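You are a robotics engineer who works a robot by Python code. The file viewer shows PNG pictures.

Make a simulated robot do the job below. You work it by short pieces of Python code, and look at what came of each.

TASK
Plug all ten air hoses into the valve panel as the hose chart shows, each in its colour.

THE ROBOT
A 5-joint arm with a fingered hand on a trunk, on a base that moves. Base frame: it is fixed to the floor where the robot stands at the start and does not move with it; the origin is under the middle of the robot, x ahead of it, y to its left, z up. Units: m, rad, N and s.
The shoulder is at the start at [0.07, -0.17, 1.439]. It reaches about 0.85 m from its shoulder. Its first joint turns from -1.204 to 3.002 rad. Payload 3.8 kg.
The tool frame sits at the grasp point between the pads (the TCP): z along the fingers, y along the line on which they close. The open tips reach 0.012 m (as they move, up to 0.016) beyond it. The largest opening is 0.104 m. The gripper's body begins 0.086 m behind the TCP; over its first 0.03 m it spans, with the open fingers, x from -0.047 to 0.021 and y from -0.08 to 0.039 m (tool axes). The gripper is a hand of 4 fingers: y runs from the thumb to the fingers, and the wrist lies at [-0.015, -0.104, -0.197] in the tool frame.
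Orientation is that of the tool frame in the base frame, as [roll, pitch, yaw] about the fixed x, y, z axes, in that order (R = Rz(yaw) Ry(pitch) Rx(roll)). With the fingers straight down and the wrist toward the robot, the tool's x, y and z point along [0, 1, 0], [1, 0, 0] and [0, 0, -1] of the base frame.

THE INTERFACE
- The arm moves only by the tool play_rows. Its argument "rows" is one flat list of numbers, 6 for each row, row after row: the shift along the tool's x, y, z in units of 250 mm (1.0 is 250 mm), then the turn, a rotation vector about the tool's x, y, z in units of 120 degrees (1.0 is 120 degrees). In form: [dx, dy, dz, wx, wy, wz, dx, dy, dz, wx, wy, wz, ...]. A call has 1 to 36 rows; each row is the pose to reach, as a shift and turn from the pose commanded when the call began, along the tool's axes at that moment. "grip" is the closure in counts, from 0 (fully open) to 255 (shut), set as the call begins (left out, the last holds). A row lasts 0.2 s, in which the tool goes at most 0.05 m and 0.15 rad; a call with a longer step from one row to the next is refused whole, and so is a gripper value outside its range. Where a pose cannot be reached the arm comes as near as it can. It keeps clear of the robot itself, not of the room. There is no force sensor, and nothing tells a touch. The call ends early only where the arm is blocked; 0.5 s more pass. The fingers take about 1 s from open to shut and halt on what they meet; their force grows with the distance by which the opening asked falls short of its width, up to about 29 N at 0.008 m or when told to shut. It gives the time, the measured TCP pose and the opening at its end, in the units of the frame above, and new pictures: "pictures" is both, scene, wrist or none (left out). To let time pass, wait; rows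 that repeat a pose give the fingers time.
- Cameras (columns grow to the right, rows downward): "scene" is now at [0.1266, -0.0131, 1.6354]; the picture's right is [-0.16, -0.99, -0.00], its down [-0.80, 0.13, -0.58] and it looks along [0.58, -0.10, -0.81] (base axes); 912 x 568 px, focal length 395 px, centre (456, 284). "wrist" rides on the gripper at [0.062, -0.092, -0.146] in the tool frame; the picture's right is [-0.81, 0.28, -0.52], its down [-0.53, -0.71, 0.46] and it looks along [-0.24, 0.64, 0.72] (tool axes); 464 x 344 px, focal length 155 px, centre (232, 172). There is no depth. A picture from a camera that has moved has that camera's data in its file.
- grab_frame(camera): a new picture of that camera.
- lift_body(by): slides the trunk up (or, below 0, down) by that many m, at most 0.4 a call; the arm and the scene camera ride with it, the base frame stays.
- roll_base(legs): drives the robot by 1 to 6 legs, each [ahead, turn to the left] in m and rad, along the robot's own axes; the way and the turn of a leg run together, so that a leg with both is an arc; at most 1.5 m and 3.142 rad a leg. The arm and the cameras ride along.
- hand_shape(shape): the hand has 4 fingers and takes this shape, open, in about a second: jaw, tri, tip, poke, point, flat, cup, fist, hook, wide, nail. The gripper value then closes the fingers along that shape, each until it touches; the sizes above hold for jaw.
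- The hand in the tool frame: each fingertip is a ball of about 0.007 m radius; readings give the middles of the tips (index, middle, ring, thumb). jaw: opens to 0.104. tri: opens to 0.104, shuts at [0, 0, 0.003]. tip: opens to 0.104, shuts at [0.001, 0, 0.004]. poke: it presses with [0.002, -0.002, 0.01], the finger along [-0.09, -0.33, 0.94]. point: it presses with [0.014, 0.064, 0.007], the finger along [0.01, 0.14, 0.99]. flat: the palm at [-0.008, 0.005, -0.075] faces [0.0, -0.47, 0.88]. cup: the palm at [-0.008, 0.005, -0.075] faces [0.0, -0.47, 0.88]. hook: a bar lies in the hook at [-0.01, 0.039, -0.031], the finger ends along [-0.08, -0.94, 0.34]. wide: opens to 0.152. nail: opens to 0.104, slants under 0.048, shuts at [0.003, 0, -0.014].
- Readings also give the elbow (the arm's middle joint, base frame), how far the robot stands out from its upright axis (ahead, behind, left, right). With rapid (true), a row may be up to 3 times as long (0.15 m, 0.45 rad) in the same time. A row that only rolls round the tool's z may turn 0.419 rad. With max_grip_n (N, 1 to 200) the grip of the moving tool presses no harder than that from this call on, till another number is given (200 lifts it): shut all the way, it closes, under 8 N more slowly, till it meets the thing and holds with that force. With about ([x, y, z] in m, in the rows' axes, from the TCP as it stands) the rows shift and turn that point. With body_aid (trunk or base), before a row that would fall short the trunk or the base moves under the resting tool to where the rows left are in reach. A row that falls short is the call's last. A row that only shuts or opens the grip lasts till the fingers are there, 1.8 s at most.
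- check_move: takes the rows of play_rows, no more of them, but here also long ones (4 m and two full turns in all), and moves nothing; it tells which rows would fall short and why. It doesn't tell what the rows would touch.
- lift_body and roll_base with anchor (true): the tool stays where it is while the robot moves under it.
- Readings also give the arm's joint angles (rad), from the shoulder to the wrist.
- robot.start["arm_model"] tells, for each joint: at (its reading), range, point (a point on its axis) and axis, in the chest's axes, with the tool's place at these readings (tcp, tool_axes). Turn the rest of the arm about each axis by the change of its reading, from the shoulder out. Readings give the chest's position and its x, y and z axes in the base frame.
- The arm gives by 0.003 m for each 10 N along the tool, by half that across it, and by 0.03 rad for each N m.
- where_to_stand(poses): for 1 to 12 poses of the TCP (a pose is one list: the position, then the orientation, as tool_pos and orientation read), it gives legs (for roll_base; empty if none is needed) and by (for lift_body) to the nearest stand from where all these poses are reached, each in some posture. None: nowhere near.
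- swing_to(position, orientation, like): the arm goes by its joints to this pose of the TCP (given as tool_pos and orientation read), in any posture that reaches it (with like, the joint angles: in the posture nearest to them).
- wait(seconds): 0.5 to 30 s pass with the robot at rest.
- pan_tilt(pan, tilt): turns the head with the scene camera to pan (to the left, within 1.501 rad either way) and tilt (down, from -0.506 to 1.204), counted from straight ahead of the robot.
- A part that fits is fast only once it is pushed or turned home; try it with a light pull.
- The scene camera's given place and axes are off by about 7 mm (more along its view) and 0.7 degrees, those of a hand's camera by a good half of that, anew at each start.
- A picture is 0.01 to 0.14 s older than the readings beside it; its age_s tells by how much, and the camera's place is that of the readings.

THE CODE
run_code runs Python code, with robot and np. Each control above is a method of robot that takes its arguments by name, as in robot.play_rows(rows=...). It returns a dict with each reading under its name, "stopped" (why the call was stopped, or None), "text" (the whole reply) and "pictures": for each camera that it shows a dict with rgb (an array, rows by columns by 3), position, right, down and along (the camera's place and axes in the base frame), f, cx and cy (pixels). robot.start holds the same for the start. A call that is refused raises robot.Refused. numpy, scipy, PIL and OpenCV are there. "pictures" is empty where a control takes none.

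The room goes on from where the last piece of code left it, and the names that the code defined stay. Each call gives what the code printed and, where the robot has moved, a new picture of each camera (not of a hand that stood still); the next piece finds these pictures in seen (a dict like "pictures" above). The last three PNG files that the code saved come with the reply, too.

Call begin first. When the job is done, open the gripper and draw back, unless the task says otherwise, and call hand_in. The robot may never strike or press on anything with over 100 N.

Request:
begin()

```text
The code runs in /workdir/runs/start0.
clock: 0.0
tool_pos: [0.2824, -0.3332, 0.9816]
orientation: [3.141, 0.001, 1.571]
width: 0.1037
shape: jaw
fingertips: [[0.0067, 0.0575, 0.0029], [-0.011, 0.0592, 0.0047], [-0.0278, 0.0591, -0.0003], [0.0001, -0.059, 0.002]]
joint angles: [-0.925, 1.19, 0.0, 2.22, 0.0, -0.649, 1.19]
elbow: [-0.0125, -0.4871, 1.3418]
trunk travel left (down, up): [-0.892, 0.048]
robot x, y, heading: [0.0004, -0.0033, 0.002]
stands out: [0.358, 0.272, 0.309, 0.563]
chest position: [-0.0, -0.0005, 1.4386]
chest axes: [[1.0, 0.0, 0.0], [0.0, 1.0, 0.0003], [0.0, -0.0003, 1.0]]
head pan, tilt: [-0.164, 0.948]
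at 0 s; pictures: scene, wrist
```

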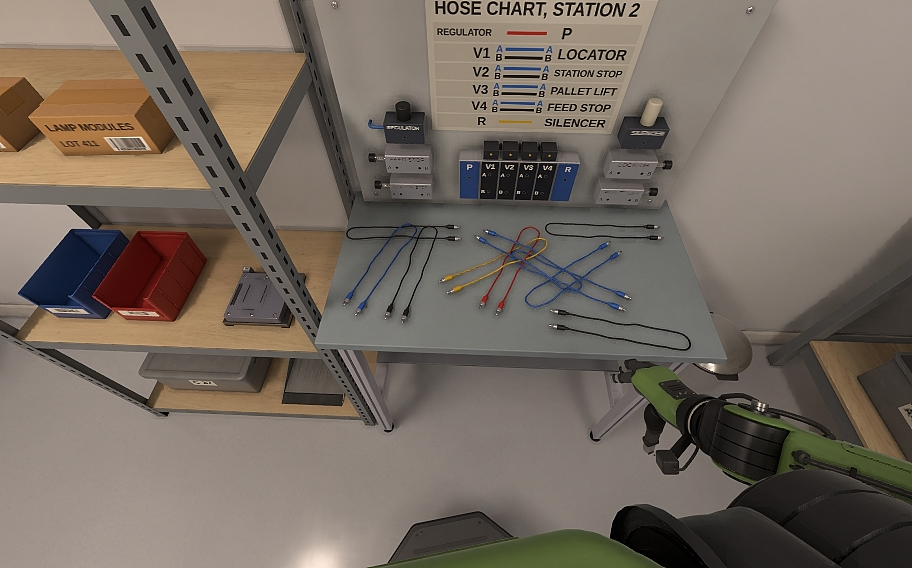

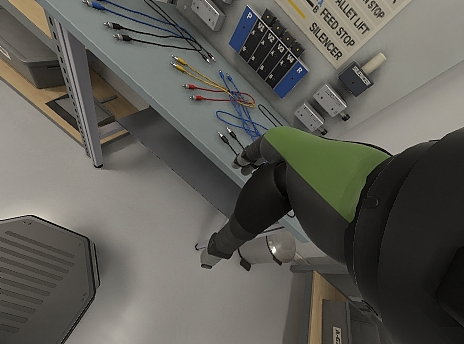

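```python
import json
s=robot.start
for k,v in s.items():
    if k not in('pictures',): print(k, v)
for k,p in s['pictures'].items():
    print(k,{a:b for a,b in p.items() if a!='rgb'})
from PIL import Image
im=Image.fromarray(s['pictures']['scene']['rgb'])
im.crop((330,0,730,220)).resize((1600,880),Image.LANCZOS).save('a.png')
im.crop((320,190,740,380)).resize((1680,760),Image.LANCZOS).save('b.png')
```

```text
stopped None
text clock: 0.0
tool_pos: [0.2824, -0.3332, 0.9816]
orientation: [3.141, 0.001, 1.571]
width: 0.1037
shape: jaw
fingertips: [[0.0067, 0.0575, 0.0029], [-0.011, 0.0592, 0.0047], [-0.0278, 0.0591, -0.0003], [0.0001, -0.059, 0.002]]
joint angles: [-0.925, 1.19, 0.0, 2.22, 0.0, -0.649, 1.19]
elbow: [-0.0125, -0.4871, 1.3418]
trunk travel left (down, up): [-0.892, 0.048]
robot x, y, heading: [0.0004, -0.0033, 0.002]
stands out: [0.358, 0.272, 0.309, 0.563]
chest position: [-0.0, -0.0005, 1.4386]
chest axes: [[1.0, 0.0, 0.0], [0.0, 1.0, 0.0003], [0.0, -0.0003, 1.0]]
head pan, tilt: [-0.164, 0.948]
clock 0.0
tool_pos [0.2824, -0.3332, 0.9816]
orientation [3.141, 0.001, 1.571]
width 0.1037
shape jaw
fingertips [[0.0067, 0.0575, 0.0029], [-0.011, 0.0592, 0.0047], [-0.0278, 0.0591, -0.0003], [0.0001, -0.059, 0.002]]
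joint angles [-0.925, 1.19, 0.0, 2.22, 0.0, -0.649, 1.19]
elbow [-0.0125, -0.4871, 1.3418]
trunk travel left (down, up) [-0.892, 0.048]
robot x, y, heading [0.0004, -0.0033, 0.002]
stands out [0.358, 0.272, 0.309, 0.563]
chest position [-0.0, -0.0005, 1.4386]
chest axes [[1.0, 0.0, 0.0], [0.0, 1.0, 0.0003], [0.0, -0.0003, 1.0]]
head pan, tilt [-0.164, 0.948]
arm_model {'at': [-0.92485, 1.19101, 0.0, 2.21971, 0.0, -0.64874, 1.19101], 'range': [[-1.15192, 2.96706], [-0.40143, 2.56563], [0.0, 0.0], [0.03491, 2.51327], [0.0, 0.0], [-2.00713, 2.00713], [-3.00197, 3.00197]], 'point': [[0.07, -0.1, 0.0001], [0.07, -0.1692, 0.0001], [0.0398, -0.2638, -0.0226], [-0.0127, -0.4846, -0.0992], [0.0509, -0.4556, -0.1643], [0.1778, -0.3475, -0.261], [0.2109, -0.3475, -0.3049]], 'axis': [[0.0, -1.0, 0.0003], [-0.6019, 0.0002, 0.7986], [0.0, 0.0, 0.0], [0.7417, -0.3706, 0.5591], [0.0, 0.0, 0.0], [0.7417, -0.3706, 0.5591], [0.602, -0.0001, -0.7985]], 'slides': [False, False, False, False, False, False, False], 'tcp': [0.2823, -0.3325, -0.4582], 'tool_axes': [[-0.0001, 1.0, -0.0002], [1.0, 0.0001, 0.0002], [0.0002, -0.0002, -1.0]]}
scene {'position': array([ 0.1266, -0.0131,  1.6354]), 'right': array([-1.635e-01, -9.865e-01, -3.000e-04]), 'down': array([-0.8011,  0.1329, -0.5836]), 'along': array([ 0.5758, -0.0952, -0.812 ]), 'f': 394.6, 'cx': 456.0, 'cy': 284.0, 'age_s': 0.031}
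wrist {'position': array([ 0.1882, -0.2695,  1.1276]), 'right': array([ 0.274 , -0.8104,  0.5178]), 'down': array([-0.7132, -0.5325, -0.4559]), 'along': array([ 0.6452, -0.2444, -0.7239]), 'f': 155.2, 'cx': 232.0, 'cy': 172.0, 'age_s': 0.042}
at 0 s; pictures: a.png, b.png
```

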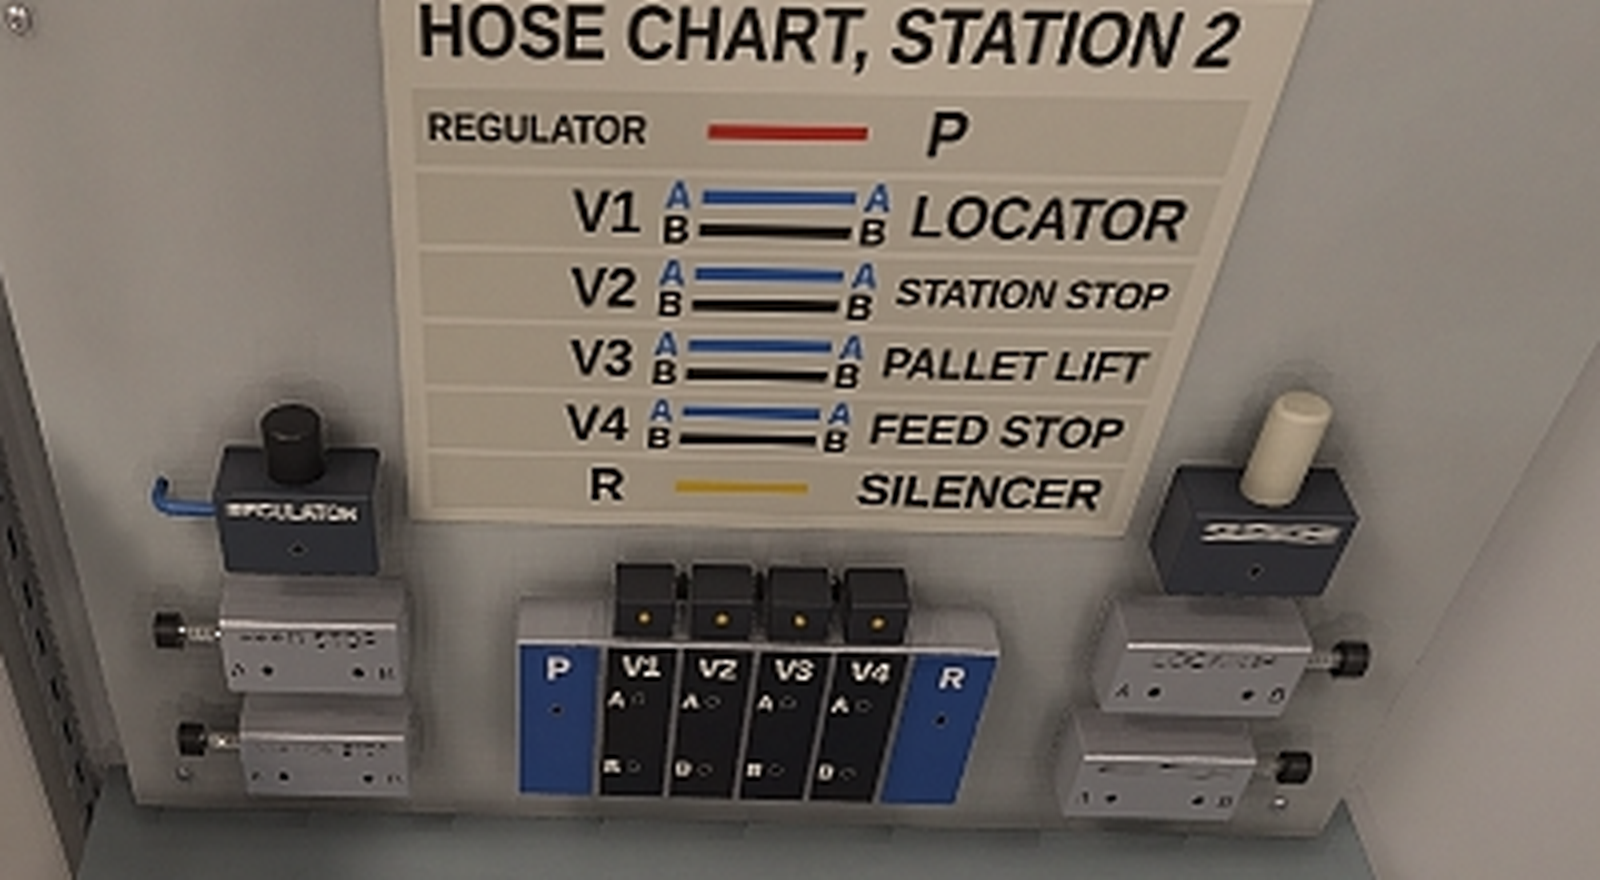

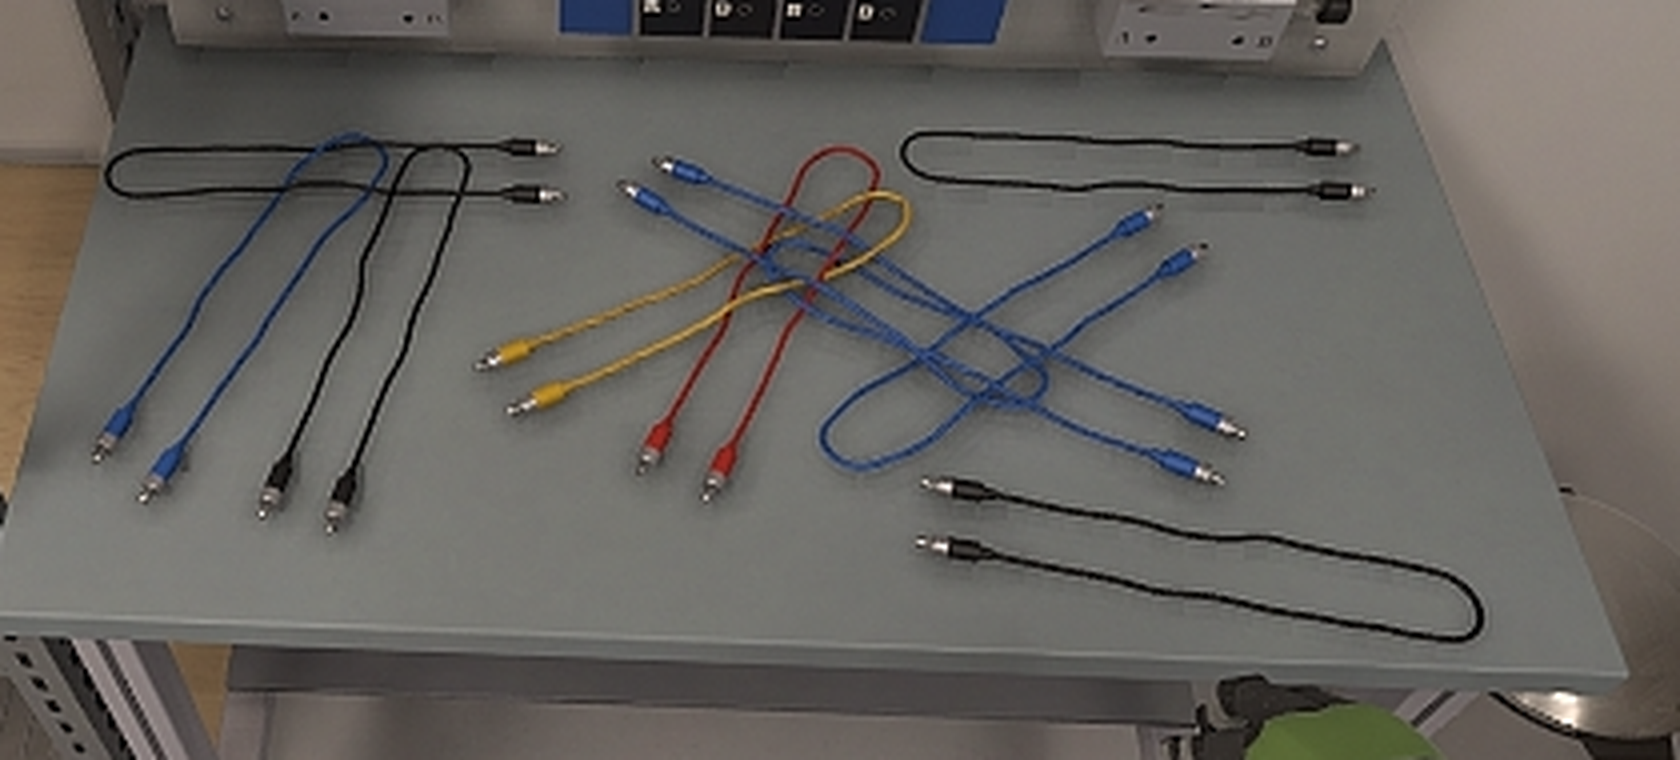

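```python
import time, cv2, pickle
from scipy.spatial.transform import Rotation as Rot
from scipy.optimize import least_squares
np.set_printoptions(precision=4,suppress=True,linewidth=150)
def ray(p,u,v):
    d=np.array(p['along'])+(u-p['cx'])/p['f']*np.array(p['right'])+(v-p['cy'])/p['f']*np.array(p['down'])
    return np.array(p['position']),d/np.linalg.norm(d)
def proj(p,X):
    d=np.asarray(X)-p['position']; z=d@p['along']
    return np.stack([p['cx']+p['f']*(d@p['right'])/z,p['cy']+p['f']*(d@p['down'])/z],-1)
def tri(obs):
    A=np.zeros((3,3));b=np.zeros(3)
    for p,u,v in obs:
        o,d=ray(p,u,v);M=np.eye(3)-np.outer(d,d);A+=M;b+=M@o
    X=np.linalg.solve(A,b)
    return X,[np.round(proj(p,X)-[u,v],1) for p,u,v in obs]
def onz(p,u,v,z):
    o,d=ray(p,u,v);return o+d*(z-o[2])/d[2]
def crop(p,box,sc,name,grid=0):
    rgb=p['rgb'] if isinstance(p,dict) else p
    x0,y0,x1,y1=[int(b) for b in box]
    im=Image.fromarray(rgb).crop((x0,y0,x1,y1)).resize((int((x1-x0)*sc),int((y1-y0)*sc)),Image.BICUBIC)
    if grid:
        from PIL import ImageDraw
        d=ImageDraw.Draw(im)
        for x in range((x0//grid+1)*grid,x1,grid):
            d.line([((x-x0+.5)*sc,0),((x-x0+.5)*sc,8)],fill=(255,255,0));d.text(((x-x0+.5)*sc+2,8),str(x),fill=(255,255,0))
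        for y in range((y0//grid+1)*grid,y1,grid):
            d.line([(0,(y-y0+.5)*sc),(8,(y-y0+.5)*sc)],fill=(255,255,0));d.text((10,(y-y0+.5)*sc-5),str(y),fill=(255,255,0))
    if name: im.save(name)
    return im
V={}
V['s0']=robot.start['pictures']['scene']
r=robot.lift_body(by=-0.35)
print(r['text'])
r=robot.pan_tilt(pan=-0.164,tilt=0.6)
print(r['text'])
V['s1']=r['pictures']['scene']
crop(V['s1'],(250,100,750,400),3,'a.png',20)
```

```text
clock: 4.5
tool_pos: [0.2837, -0.3329, 0.6312]
orientation: [3.141, -0.001, 1.571]
width: 0.1037
shape: jaw
fingertips: [[0.0067, 0.0575, 0.0029], [-0.011, 0.0592, 0.0047], [-0.0278, 0.0591, -0.0003], [0.0001, -0.059, 0.002]]
joint angles: [-0.925, 1.194, 0.0, 2.222, 0.0, -0.651, 1.194]
elbow: [-0.0117, -0.4841, 0.9916]
trunk travel left (down, up): [-0.542, 0.398]
robot x, y, heading: [0.0004, -0.0033, 0.002]
stands out: [0.359, 0.272, 0.309, 0.564]
chest position: [0.0003, -0.0011, 1.0887]
chest axes: [[1.0, 0.0, -0.0002], [0.0, 1.0, 0.0003], [0.0002, -0.0003, 1.0]]
head pan, tilt: [-0.164, 0.948]
clock: 5.7
tool_pos: [0.2834, -0.3331, 0.6311]
orientation: [3.141, 0.001, 1.571]
width: 0.1037
shape: jaw
fingertips: [[0.0067, 0.0575, 0.0029], [-0.011, 0.0592, 0.0047], [-0.0278, 0.0591, -0.0003], [0.0001, -0.059, 0.002]]
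joint angles: [-0.925, 1.192, 0.0, 2.22, 0.0, -0.649, 1.192]
elbow: [-0.0117, -0.4841, 0.9916]
trunk travel left (down, up): [-0.542, 0.398]
robot x, y, heading: [0.0004, -0.0033, 0.002]
stands out: [0.359, 0.272, 0.309, 0.563]
chest position: [0.0001, -0.001, 1.0888]
chest axes: [[1.0, 0.0, 0.0], [0.0, 1.0, 0.0003], [0.0, -0.0003, 1.0]]
head pan, tilt: [-0.164, 0.6]
at 6 s; pictures: scene, wrist, a.png
```

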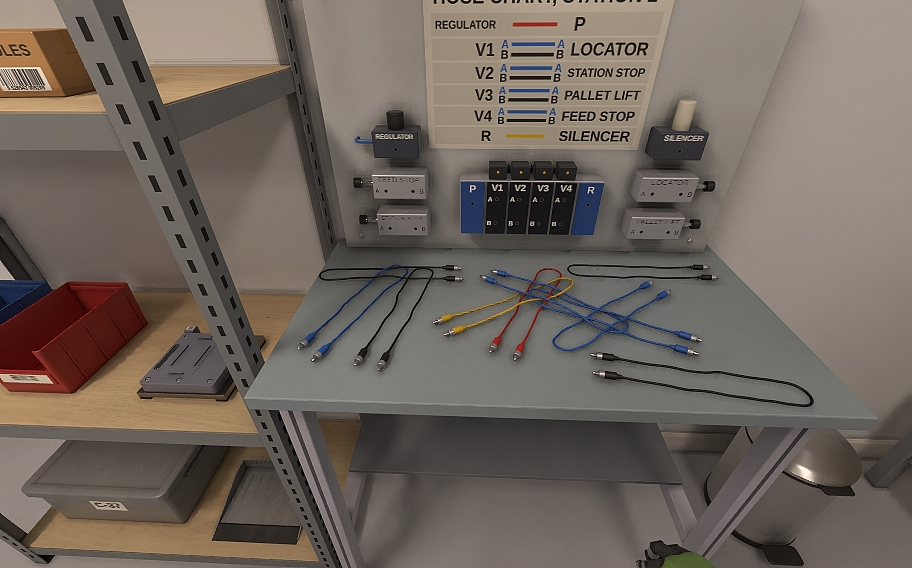

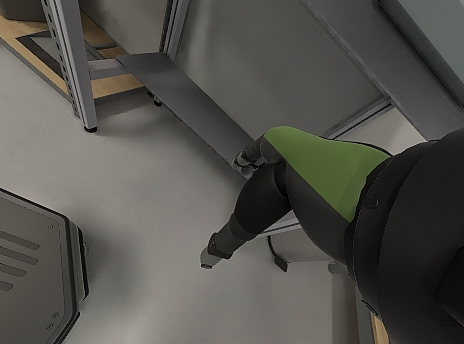

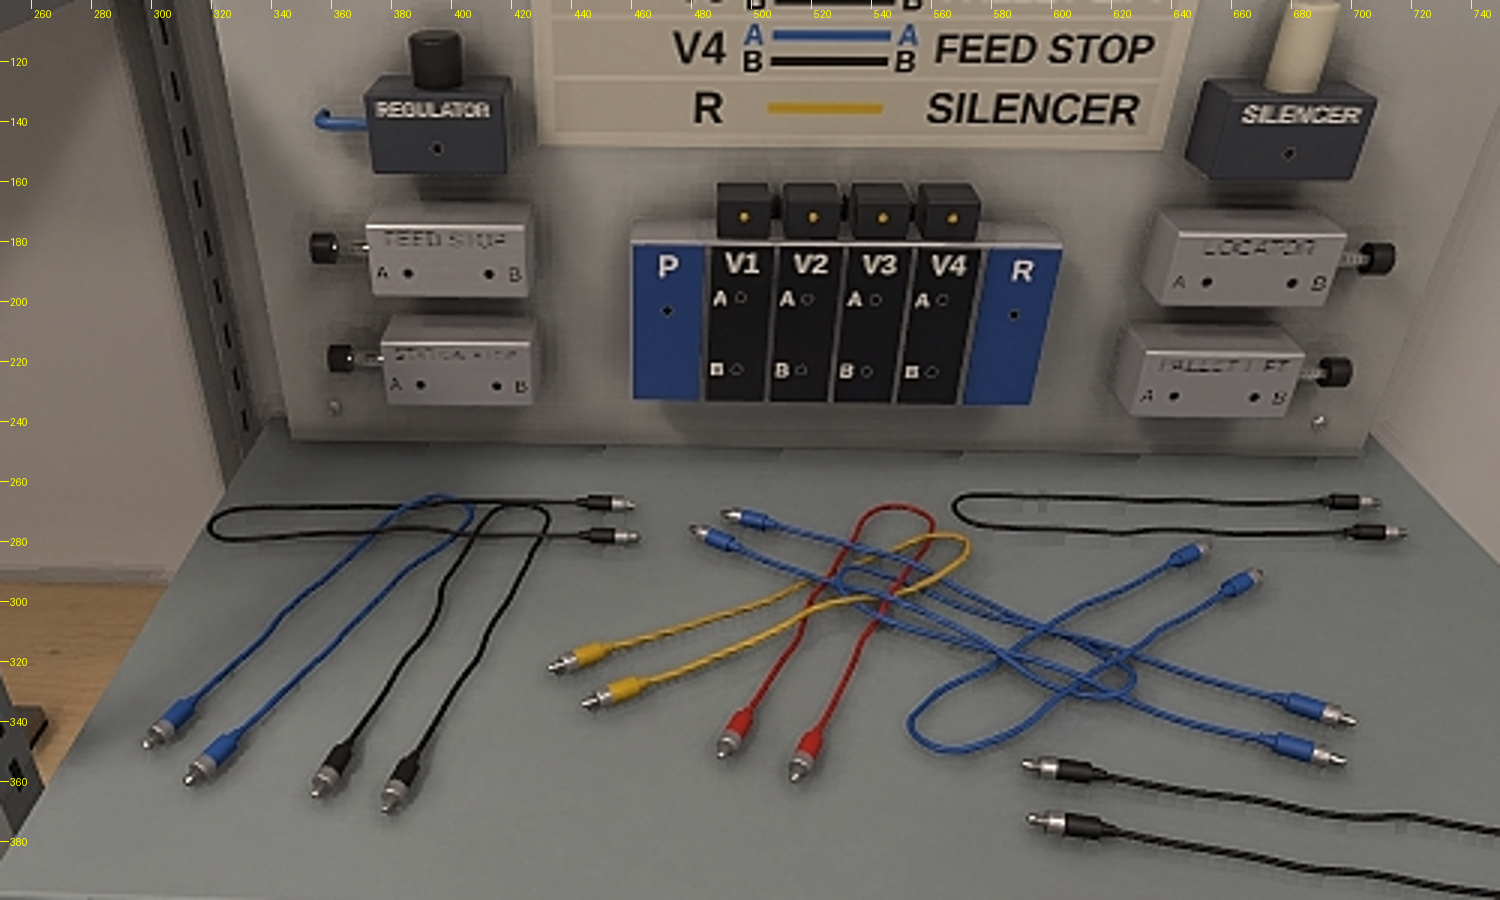

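```python
def s0a(x,y): return (330+x/4-.5,y/4-.5)
def s0b(x,y): return (320+x/4-.5,190+y/4-.5)
def s1a(x,y): return (250+x/3-.5,100+y/3-.5)
pts={'REG':(s0a(297,549),s1a(437,148)),'SIL':(s0a(1255,571),s1a(1289,153)),'P':(s0a(557,710),s1a(667,311)),'R':(s0a(940,720),s1a(1014,314)),
'V1A':(s0a(639,700),s1a(741,298)),'V1B':(s0a(634,767),s1a(737,370)),'V4A':(s0a(864,706),s1a(942,300)),'V4B':(s0a(849,773),s1a(931,372)),
'FA':(s0a(267,670),s1a(408,273)),'FB':(s0a(358,673),s1a(489,274)),'SA':(s0a(284,776),s1a(420,385)),'SB':(s0a(368,778),s1a(497,386)),
'LA':(s0a(1154,692),s1a(1207,282)),'LB':(s0a(1247,695),s1a(1292,283)),'PA':(s0a(1111,798),s1a(1174,396)),'PB':(s0a(1198,801),s1a(1254,398)),
'tabFR':(s0b(1628,672),(878,418)),'tabFL':((315,343),(244,399)),'tabBR':(s0b(1385,42),s1a(1370,434)),
'redtip':(s0b(641,470),s1a(722,756)),'blktip':(s0b(921,483),s1a(1023,765)),'blktip2':(s0b(1358,148),s1a(1380,501)),'bluetip':(s0b(96,460),s1a(145,746)),
'panelBL':(s0b(178,42),s1a(291,438)),'panelBR':(s0b(1358,74),s1a(1360,456))}
for k,(a,b) in pts.items():
    print(k,*tri([(V['s0'],*a),(V['s1'],*b)]))
```

```text
REG [ 0.9354 -0.0264  1.0993] [array([ 0.2, -0. ]), array([-0.3, -0. ])]
SIL [ 0.8194 -0.5525  1.104 ] [array([0.2, 0.1]), array([-0.3, -0.1])]
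P [ 0.905  -0.1749  0.9893] [array([ 0.2, -0. ]), array([-0.3, -0. ])]
R [ 0.8515 -0.406   0.9934] [array([0.4, 0.1]), array([-0.5, -0.1])]
V1A [ 0.892  -0.2239  1.0008] [array([0.3, 0. ]), array([-0.3, -0. ])]
V1B [ 0.894  -0.2248  0.9455] [array([0.3, 0. ]), array([-0.3, -0. ])]
V4A [ 0.8621 -0.3579  1.0024] [array([ 0., -0.]), array([-0., -0.])]
V4B [ 0.8631 -0.3587  0.948 ] [array([ 0.1, -0. ]), array([-0.1, -0. ])]
FA [0.9417 0.0007 1.014 ] [array([ 0.2, -0.1]), array([-0.3,  0. ])]
FB [ 0.9286 -0.0543  1.0148] [array([ 0.2, -0. ]), array([-0.3, -0. ])]
SA [0.943  0.0002 0.9279] [array([ 0.1, -0. ]), array([-0.1, -0. ])]
SB [ 0.9316 -0.0548  0.9282] [array([ 0.3, -0. ]), array([-0.4,  0. ])]
LA [ 0.8267 -0.5267  1.0183] [array([0.4, 0.1]), array([-0.6, -0.1])]
LB [ 0.8139 -0.58    1.0192] [array([0.4, 0.2]), array([-0.6, -0.1])]
PA [ 0.8274 -0.5275  0.9332] [array([0.4, 0.1]), array([-0.5, -0.1])]
PB [ 0.8157 -0.582   0.9329] [array([0.4, 0.1]), array([-0.5, -0.1])]
tabFR [ 0.3909 -0.6457  0.8559] [array([0.7, 0.8]), array([-1.7, -1.1])]
tabFL [0.5807 0.2324 0.841 ] [array([-0.3,  0.2]), array([ 0.5, -0.3])]
tabBR [ 0.8687 -0.7428  0.8609] [array([0.1, 0. ]), array([-0.2, -0. ])]
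redtip [ 0.6073 -0.1496  0.852 ] [array([0.3, 0. ]), array([-0.4, -0. ])]
blktip [ 0.5673 -0.3066  0.859 ] [array([0.4, 0.2]), array([-0.7, -0.2])]
blktip2 [ 0.7683 -0.6711  0.8673] [array([0.5, 0.2]), array([-0.7, -0.2])]
bluetip [0.6651 0.166  0.8545] [array([-0.1,  0. ]), array([ 0.1, -0. ])]
panelBL [1.0207 0.1085 0.8515] [array([-0.1, -0. ]), array([ 0.1, -0. ])]
panelBR [ 0.84   -0.7102  0.8607] [array([0.8, 0.4]), array([-1.1, -0.3])]
at 6 s; pictures: none, as the robot has not moved
```

```python
AM=robot.start['arm_model']
Q0=np.array(AM['at']);PT=np.array(AM['point']);AX=np.array(AM['axis']);RNG=np.array(AM['range'])
IDX=[0,1,3,5,6]
for i in IDX: AX[i]/=np.linalg.norm(AX[i])
T0=np.eye(4);T0[:3,:3]=Rot.from_matrix(np.array(AM['tool_axes']).T).as_matrix();T0[:3,3]=AM['tcp']
def rod(a,t):
    K=np.array([[0,-a[2],a[1]],[a[2],0,-a[0]],[-a[1],a[0],0]]);return np.eye(3)+np.sin(t)*K+(1-np.cos(t))*K@K
def fk(q5,pts=False):
    T=np.eye(4);P=[]
    for j,i in enumerate(IDX):
        P.append(T[:3,:3]@PT[i]+T[:3,3])
        R=rod(AX[i],q5[j]-Q0[i]);E=np.eye(4);E[:3,:3]=R;E[:3,3]=PT[i]-R@PT[i];T=T@E
    return (T@T0,P) if pts else T@T0
def Tof(r):
    T=np.eye(4);T[:3,:3]=Rot.from_euler('xyz',r['orientation']).as_matrix();T[:3,3]=r['tool_pos'];return T
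def Cof(r):
    T=np.eye(4);T[:3,:3]=Rot.from_matrix(np.array(r['chest axes']).T).as_matrix();T[:3,3]=r['chest position'];return T
def qof(r): return np.array(r['joint angles'])[IDX]
r=robot.lift_body(by=0.35)
print(r.keys())
print(Cof(r)@fk(qof(r)),Tof(r))
r=robot.pan_tilt(pan=-0.9,tilt=1.1)
ims=[]
for sh in ['tri','tip','nail','jaw']:
    r=robot.hand_shape(shape=sh);print(sh,'open',r['width'],r['fingertips'])
    for g in (170,225,255):
        r=robot.play_rows(rows=[0]*6,grip=g,pictures='both');print(sh,g,r['width'],r['fingertips'])
        if g==225: ims.append(r['pictures'])
W=Image.new('RGB',(4*464,344+464))
for i,p in enumerate(ims):
    W.paste(Image.fromarray(p['wrist']['rgb']),(i*464,0))
    u,v=proj(p['scene'],r['tool_pos']);W.paste(crop(p['scene'],(u-58,v-80,u+58,v+36),4,None),(i*464,344))
W.save('a.png')
```

```text
dict_keys(['stopped', 'text', 'clock', 'tool_pos', 'orientation', 'width', 'shape', 'fingertips', 'joint angles', 'elbow', 'trunk travel left (down, up)', 'robot x, y, heading', 'stands out', 'chest position', 'chest axes', 'head pan, tilt', 'pictures'])
[[-0.0007  1.      0.0001  0.2828]
 [ 1.      0.0007  0.0009 -0.3329]
 [ 0.0009  0.0001 -1.      0.9795]
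 [ 0.      0.      0.      1.    ]] [[-0.0002  1.      0.0006  0.2836]
 [ 1.      0.0002 -0.001  -0.3332]
 [-0.001   0.0006 -1.      0.9799]
 [ 0.      0.      0.      1.    ]]
tri open 0.1021 [[0.0089, 0.0579, 0.0024], [-0.0094, 0.0581, 0.0044], [-0.0252, -0.0083, -0.0515], [0.0001, -0.059, 0.002]]
tri 170 0.0341 [[0.0092, 0.0224, 0.0025], [-0.009, 0.0232, 0.0025], [-0.0249, -0.0071, -0.057], [0.0003, -0.0231, 0.0025]]
tri 225 0.0128 [[0.0088, 0.0118, 0.0045], [-0.0093, 0.0132, 0.0044], [-0.0249, -0.0071, -0.057], [0.0001, -0.0131, 0.0024]]
tri 255 0.0 [[0.0077, 0.0032, 0.0045], [-0.01, 0.0033, 0.0036], [-0.0249, -0.0071, -0.057], [-0.0005, -0.0049, 0.0024]]
tip open 0.0942 [[0.0014, 0.0563, 0.0031], [-0.0083, -0.0059, -0.0457], [-0.0256, -0.0068, -0.0544], [-0.0006, -0.0543, 0.0028]]
tip 170 0.0311 [[0.0001, 0.0237, 0.0033], [-0.0096, -0.0038, -0.0468], [-0.0256, -0.0068, -0.0544], [0.0, -0.0252, 0.0028]]
tip 225 0.0108 [[0.0007, 0.012, 0.0044], [-0.0096, -0.0038, -0.0468], [-0.0256, -0.0068, -0.0544], [0.0003, -0.0141, 0.0031]]
tip 255 0.0 [[0.0019, 0.004, 0.004], [-0.0093, -0.0043, -0.0478], [-0.0243, -0.0075, -0.0561], [-0.0004, -0.0041, 0.0034]]
nail open 0.0954 [[0.0008, 0.0541, 0.0029], [-0.0092, -0.0044, -0.047], [-0.0243, -0.0075, -0.0561], [0.0002, -0.0511, 0.0035]]
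nail 170 0.0346 [[0.0019, 0.0243, -0.0139], [-0.0092, -0.0044, -0.047], [-0.0243, -0.0075, -0.0561], [0.0003, -0.0254, -0.0143]]
nail 225 0.0109 [[0.0043, 0.0111, -0.0154], [-0.0095, -0.004, -0.0476], [-0.0243, -0.0075, -0.0561], [0.0028, -0.0118, -0.0163]]
nail 255 0.0 [[0.0052, 0.0045, -0.0138], [-0.0091, -0.0042, -0.0494], [-0.025, -0.0075, -0.0568], [0.0027, -0.0069, -0.016]]
jaw open 0.0971 [[0.0054, 0.0543, 0.004], [-0.0112, 0.0565, 0.0033], [-0.0275, 0.0503, 0.0022], [0.001, -0.0545, 0.0028]]
jaw 170 0.0355 [[0.0057, 0.0241, 0.0039], [-0.0106, 0.0249, 0.0041], [-0.027, 0.0251, -0.0004], [-0.0004, -0.0241, 0.0023]]
jaw 225 0.0096 [[0.0061, 0.0101, 0.0029], [-0.0112, 0.0105, 0.0025], [-0.0271, 0.014, 0.0003], [-0.0001, -0.0058, 0.0014]]
jaw 255 0.0002 [[0.006, 0.0053, 0.0052], [-0.0108, 0.0045, 0.0028], [-0.0273, 0.0038, 0.0007], [-0.0007, -0.0035, 0.0036]]
at 31 s; pictures: scene, wrist, a.png
```

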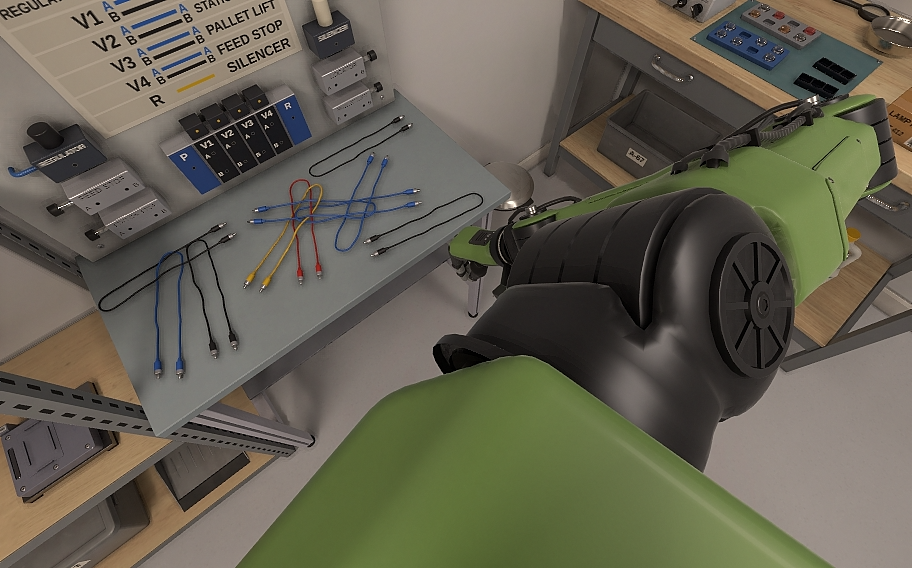

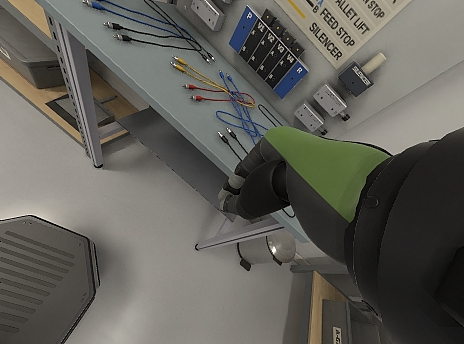

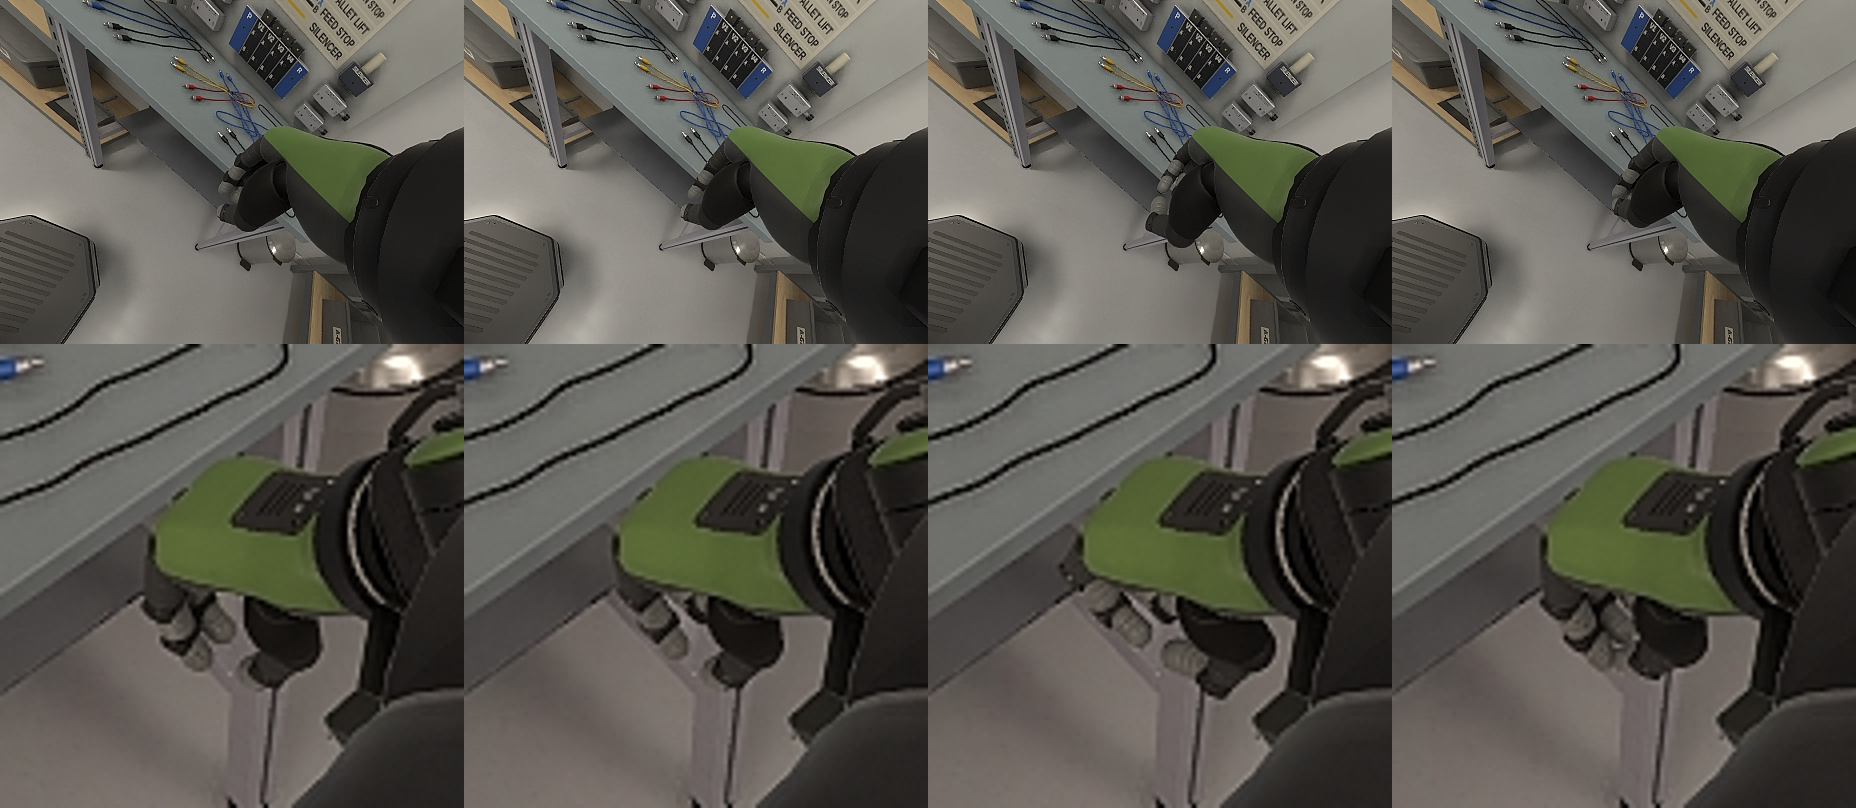

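```python
r=robot.hand_shape(shape='tip')
r=robot.pan_tilt(pan=0.4,tilt=0.45);V['l0']=r['pictures']['scene'];crop(V['l0'],(0,0,912,568),1.5,'a.png',50)
r=robot.pan_tilt(pan=-0.8,tilt=0.55);V['r0']=r['pictures']['scene'];crop(V['r0'],(0,0,912,568),1.5,'b.png',50)
r=robot.pan_tilt(pan=0.2,tilt=1.15);V['d0']=r['pictures']['scene']
```

```text
at 39 s; pictures: scene, wrist, a.png, b.png
```

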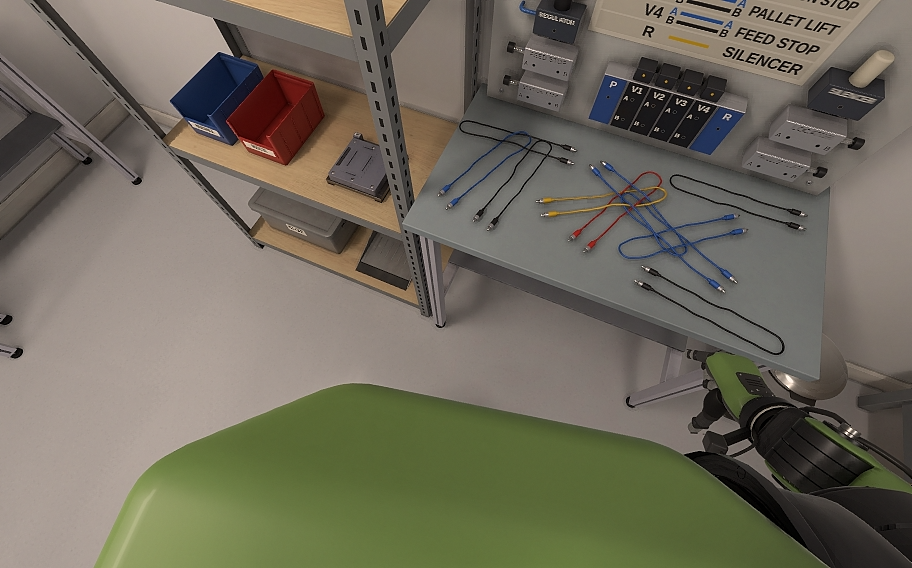

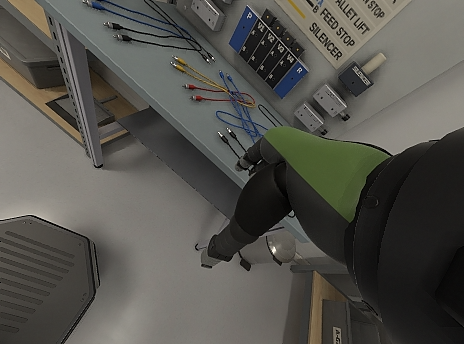

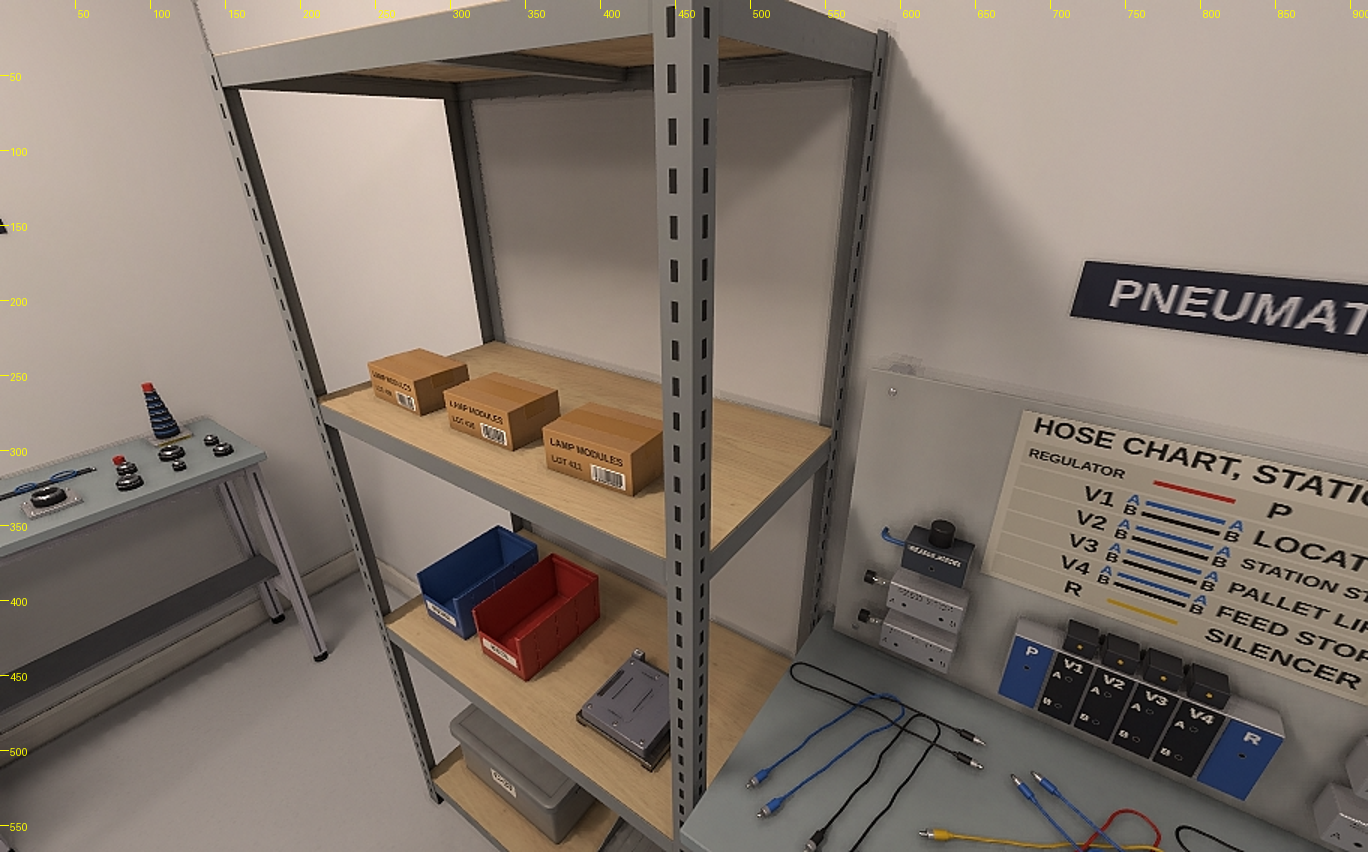

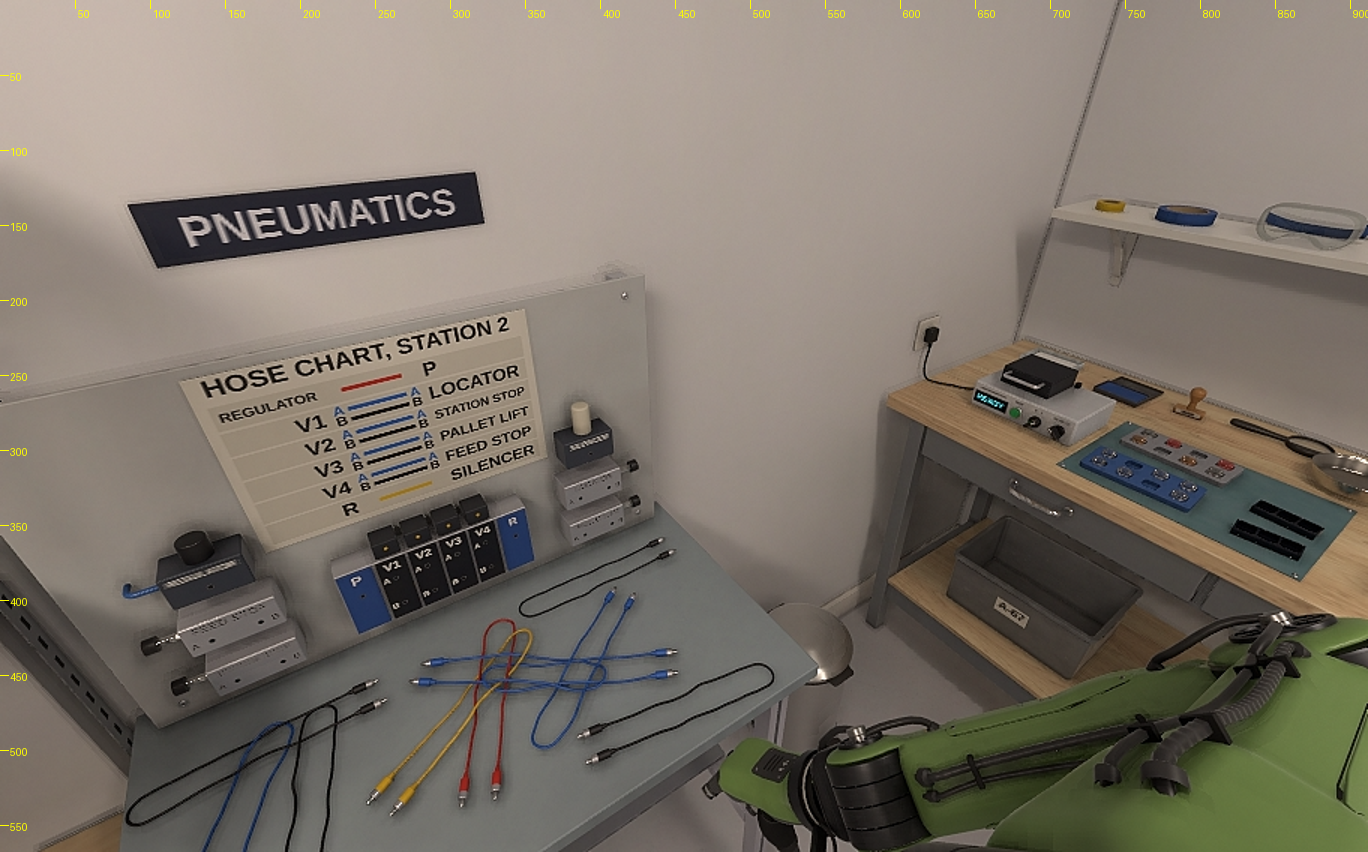

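```python
TH=-0.2145
def Rz(t): return rod(np.array([0,0,1.]),t)
RP=Rz(TH)
def toP(X): return np.asarray(X)@RP
def toB(X): return np.asarray(X)@RP.T
print('post foot',toP(onz(V['d0'],425,316,0)),'table leg L',toP(onz(V['d0'],441,325,0)),'leg R',toP(onz(V['d0'],631,404,0)))
print('bench leg',toP(onz(V['r0'],875/1.5,625/1.5,0)), 'bin',toP(onz(V['r0'],810/1.5,640/1.5,0.35)))
X,e=tri([(V['l0'],828/1.5,428/1.5),(V['s0'],305,54)]);print('shelf back corner',toP(X),e)
X,e=tri([(V['l0'],710/1.5,545/1.5),(V['s0'],245,172)]);print('shelf front corner',toP(X),e)
print('bench corner',toP(onz(V['r0'],888/1.5,397/1.5,0.85)),toP(onz(V['r0'],1368/1.5,660/1.5,0.85)))
for k,(a,b) in pts.items():
    print(k,toP(tri([(V['s0'],*a),(V['s1'],*b)])[0]))
print(toP([0,0,0]))
# arm geometry
T,P=fk(Q0[IDX],True)
for p in P: print(p, T[:3,:3].T@(p-T[:3,3]))
print(T[:3,:3].T@AX[6])
```

```text
post foot [0.5781 0.3906 0.    ] table leg L [0.5689 0.3099 0.    ] leg R [ 0.5741 -0.5157  0.    ]
bench leg [ 0.9272 -1.3656 -0.    ] bin [ 0.8221 -0.9042  0.35  ]
shelf back corner [1.0868 0.4166 1.1995] [array([-0.4,  0.3]), array([ 0.3, -0.6])]
shelf front corner [0.6728 0.4103 1.1907] [array([-1.4,  1.3]), array([ 0.9, -2. ])]
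bench corner [ 1.0541 -1.3552  0.85  ] [ 0.0367 -1.3009  0.85  ]
REG [0.9196 0.1733 1.0993]
SIL [ 0.9183 -0.3654  1.104 ]
P [0.9215 0.0217 0.9893]
R [ 0.9184 -0.2154  0.9934]
V1A [ 0.9193 -0.0289  1.0008]
V1B [ 0.9213 -0.0293  0.9455]
V4A [ 0.9185 -0.1662  1.0024]
V4B [ 0.9196 -0.1668  0.948 ]
FA [0.92   0.2011 1.014 ]
FB [0.9188 0.1446 1.0148]
SA [0.9213 0.201  0.9279]
SB [0.9219 0.1448 0.9282]
LA [ 0.9199 -0.3386  1.0183]
LB [ 0.9187 -0.3935  1.0192]
PA [ 0.9207 -0.3393  0.9332]
PB [ 0.9209 -0.3951  0.9329]
tabFR [ 0.5194 -0.5477  0.8559]
tabFL [0.5179 0.3507 0.841 ]
tabBR [ 1.0069 -0.5408  0.8609]
redtip [ 0.6252 -0.0169  0.852 ]
blktip [ 0.6196 -0.1788  0.859 ]
blktip2 [ 0.8935 -0.4922  0.8673]
bluetip [0.6145 0.3037 0.8545]
panelBL [0.9742 0.3233 0.8515]
panelBR [ 0.9719 -0.5151  0.8607]
[0. 0. 0.]
[ 0.07   -0.1     0.0001] [ 0.2324 -0.2122 -0.4584]
[ 0.07   -0.1692  0.0001] [ 0.1632 -0.2122 -0.4584]
[-0.0127 -0.4846 -0.0992] [-0.1521 -0.2949 -0.359 ]
[ 0.1778 -0.3475 -0.261 ] [-0.015  -0.1045 -0.1972]
[ 0.2109 -0.3475 -0.3049] [-0.015  -0.0714 -0.1533]
[-0.      0.6018  0.7986]
at 39 s; pictures: none, as the robot has not moved
```

```python
LO=RNG[IDX,0];HI=RNG[IDX,1]
def fkJ(q5):
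    R=np.eye(3);t=np.zeros(3);P=[];A=[]
    for j,i in enumerate(IDX):
        P.append(R@PT[i]+t);A.append(R@AX[i])
        E=rod(AX[i],q5[j]-Q0[i]);t=R@(PT[i]-E@PT[i])+t;R=R@E
    T=np.eye(4);T[:3,:3]=R@T0[:3,:3];T[:3,3]=R@T0[:3,3]+t
    P=np.array(P);A=np.array(A)
    J=np.vstack([np.cross(A,T[:3,3]-P).T,A.T])
    return T,J,P
def rv(R):
    c=np.clip((np.trace(R)-1)/2,-1,1);t=np.arccos(c);w=np.array([R[2,1]-R[1,2],R[0,2]-R[2,0],R[1,0]-R[0,1]])
    if t<1e-6: return w/2
    if t>3.1: return Rot.from_matrix(R).as_rotvec()
    return w*t/(2*np.sin(t))
def baseT(n,l,psi,h=0.):
    T=np.eye(4);T[:3,:3]=Rz(psi);T[:3,3]=[n,l,h];return T
def ik6(Tt,base,q,h,it=40):
    # Tt in panel frame; base=(n,l,psi)
    Tl=np.linalg.inv(baseT(*base))@Tt;q=np.array(q,float)
    for _ in range(it):
        T,J,P=fkJ(q);e=np.r_[Tl[:3,3]-T[:3,3]-[0,0,h],0.25*rv(Tl[:3,:3]@T[:3,:3].T)]
        if np.linalg.norm(e)<1e-5: break
        J=np.c_[J,[0,0,1,0,0,0]];J[3:]*=0.25
        d=np.linalg.solve(J.T@J+1e-5*np.eye(6),J.T@e);m=np.abs(d*[1,1,1,1,1,3]).max()
        if m>0.5:d*=0.5/m
        q=q+d[:5];h+=d[5]
        q[4]=(q[4]+np.pi)%(2*np.pi)-np.pi
        q[:4]=np.clip(q[:4],LO[:4],HI[:4])
    return q,h,np.linalg.norm(e)
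def ikall(Tt,base,hmin=1.0,hmax=1.48):
    # scan the trunk height for the 5-joint constraint
    Tl=np.linalg.inv(baseT(*base))@Tt
    W=Tl[:3,3]+Tl[:3,:3]@np.array([-0.015,-0.1045,-0.1972]);a7=Tl[:3,:3]@np.array([0,0.6018,0.7986])
    hs=np.linspace(hmin-0.02,hmax+0.02,60);S=np.c_[np.full(60,.07),np.full(60,-.1692),hs]
    m=np.cross(W-S,a7);m/=np.linalg.norm(m,axis=1)[:,None]
    a2=np.cross([0,1,0],m);a2/=np.linalg.norm(a2,axis=1)[:,None]
    u=np.cross(m,a2);sols=[]
    ua=PT[3]-PT[1];o=ua@AX[1];L1=np.sqrt(ua@ua-o*o);L2=np.linalg.norm(PT[5]-PT[3])
    for s1 in(1,-1):
      for s2 in(1,-1):
        E=S+s1*o*a2+s2*L1*u;f=np.linalg.norm(W-E,axis=1)-L2
        for i in np.nonzero(f[:-1]*f[1:]<0)[0]:
            A2=s1*a2[i];U=s2*u[i]
            th=np.arctan2(np.cross(AX[1],A2)@AX[0],AX[1]@A2);q1=Q0[0]+th
            q1=(q1+1.5)%(2*np.pi)-1.5
            U0=rod(AX[0],th)@((ua-o*AX[1])/L1);q2=Q0[1]+np.arctan2(np.cross(U0,U)@A2,U0@U)
            q2=(q2+1.5)%(2*np.pi)-1.5
            if not(LO[0]-.1<q1<HI[0]+.1 and LO[1]-.1<q2<HI[1]+.1):continue
            R2=rod(A2,q2-Q0[1])@rod(AX[0],th);A4=R2@AX[3];F0=R2@(PT[5]-PT[3]);F=W-E[i]
            t4=np.arctan2(np.cross(F0,F)@A4,F0@F);q4=(Q0[3]+t4+1.5)%(2*np.pi)-1.5
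            if not(LO[2]-.1<q4<HI[2]+.1):continue
            R4=rod(A4,t4)@R2;B=R4@AX[6];t6=np.arctan2(np.cross(B,a7)@A4,B@a7);q6=(Q0[5]+t6+np.pi)%(2*np.pi)-np.pi
            R6=rod(A4,t6)@R4;X0=R6@T0[:3,0];q7=(Q0[6]+np.arctan2(np.cross(X0,Tl[:3,0])@a7,X0@Tl[:3,0])+np.pi)%(2*np.pi)-np.pi
            q,h,e=ik6(Tt,base,[q1,q2,q4,q6,q7],hs[i],12)
            if e<1e-4 and hmin<=h<=hmax and np.all(q>=LO) and np.all(q<=HI) and not any(np.abs(q-s[0]).max()<.01 for s in sols): sols.append((q,h))
    return sols
def handR(phi,a,rho=0.,pitch=0.):
    # plug points along azimuth phi (panel frame); lies at angle a from tool x toward tool z; rho = roll about the plug
    u=np.array([1.,0,0]);dn=np.array([0,0,-1.])
    x=np.cos(a)*u-np.sin(a)*dn;z=np.sin(a)*u+np.cos(a)*dn;y=np.cross(z,x)
    return Rz(phi)@rod(np.array([0,1.,0]),pitch)@rod(u,rho)@np.c_[x,y,z]
def mkT(R,p):
    T=np.eye(4);T[:3,:3]=R;T[:3,3]=p;return T
D=np.radians
print(handR(0,D(40),D(45))@np.array([-0.015,-0.1045,-0.1972]))
for base in [(0.2,0.05,0),(0.2,0.05,D(20)),(0.2,0.05,D(-20))]:
  print(base)
  for l,z in[(0.2,0.93),(-0.1,0.95),(-0.39,0.93)]:
    for rho in (0,20,40,60,80,100):
        s=ikall(mkT(handR(0,D(40),D(rho)),[0.895,l,z]),base)
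        print(l,z,rho,[(np.round(q,2).tolist(),round(h,3)) for q,h in s])
```

```text
[-0.1382 -0.0261  0.1739]
(0.2, 0.05, 0)
0.2 0.93 0 []
0.2 0.93 20 []
0.2 0.93 40 []
0.2 0.93 60 []
0.2 0.93 80 []
0.2 0.93 100 []
-0.1 0.95 0 []
-0.1 0.95 20 []
-0.1 0.95 40 []
-0.1 0.95 60 []
-0.1 0.95 80 []
-0.1 0.95 100 []
-0.39 0.93 0 []
-0.39 0.93 20 [([0.78, 0.37, 0.43, -0.62, 1.74], np.float64(1.415))]
-0.39 0.93 40 [([-1.13, 2.54, 1.08, 0.37, -1.74], np.float64(1.169))]
-0.39 0.93 60 []
-0.39 0.93 80 []
-0.39 0.93 100 []
(0.2, 0.05, np.float64(0.3490658503988659))
0.2 0.93 0 []
0.2 0.93 20 []
0.2 0.93 40 []
0.2 0.93 60 []
0.2 0.93 80 []
0.2 0.93 100 []
-0.1 0.95 0 []
-0.1 0.95 20 []
-0.1 0.95 40 []
-0.1 0.95 60 [([-0.93, 2.38, 1.71, -0.08, -1.43], np.float64(1.223))]
-0.1 0.95 80 [([-0.62, 2.15, 1.71, 0.22, -1.42], np.float64(1.113))]
-0.1 0.95 100 []
-0.39 0.93 0 [([0.17, 0.85, 1.29, -1.12, 2.16], np.float64(1.313))]
-0.39 0.93 20 []
-0.39 0.93 40 []
-0.39 0.93 60 [([-0.96, 1.9, 0.95, 0.66, -1.91], np.float64(1.193))]
-0.39 0.93 80 [([-0.71, 1.9, 0.67, 1.21, -1.69], np.float64(1.036))]
-0.39 0.93 100 []
(0.2, 0.05, np.float64(-0.3490658503988659))
0.2 0.93 0 []
0.2 0.93 20 []
0.2 0.93 40 []
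0.2 0.93 60 []
0.2 0.93 80 []
0.2 0.93 100 []
-0.1 0.95 0 []
-0.1 0.95 20 []
-0.1 0.95 40 []
-0.1 0.95 60 []
-0.1 0.95 80 []
-0.1 0.95 100 []
-0.39 0.93 0 []
-0.39 0.93 20 []
-0.39 0.93 40 []
-0.39 0.93 60 []
-0.39 0.93 80 []
-0.39 0.93 100 []
at 39 s; pictures: none, as the robot has not moved
```

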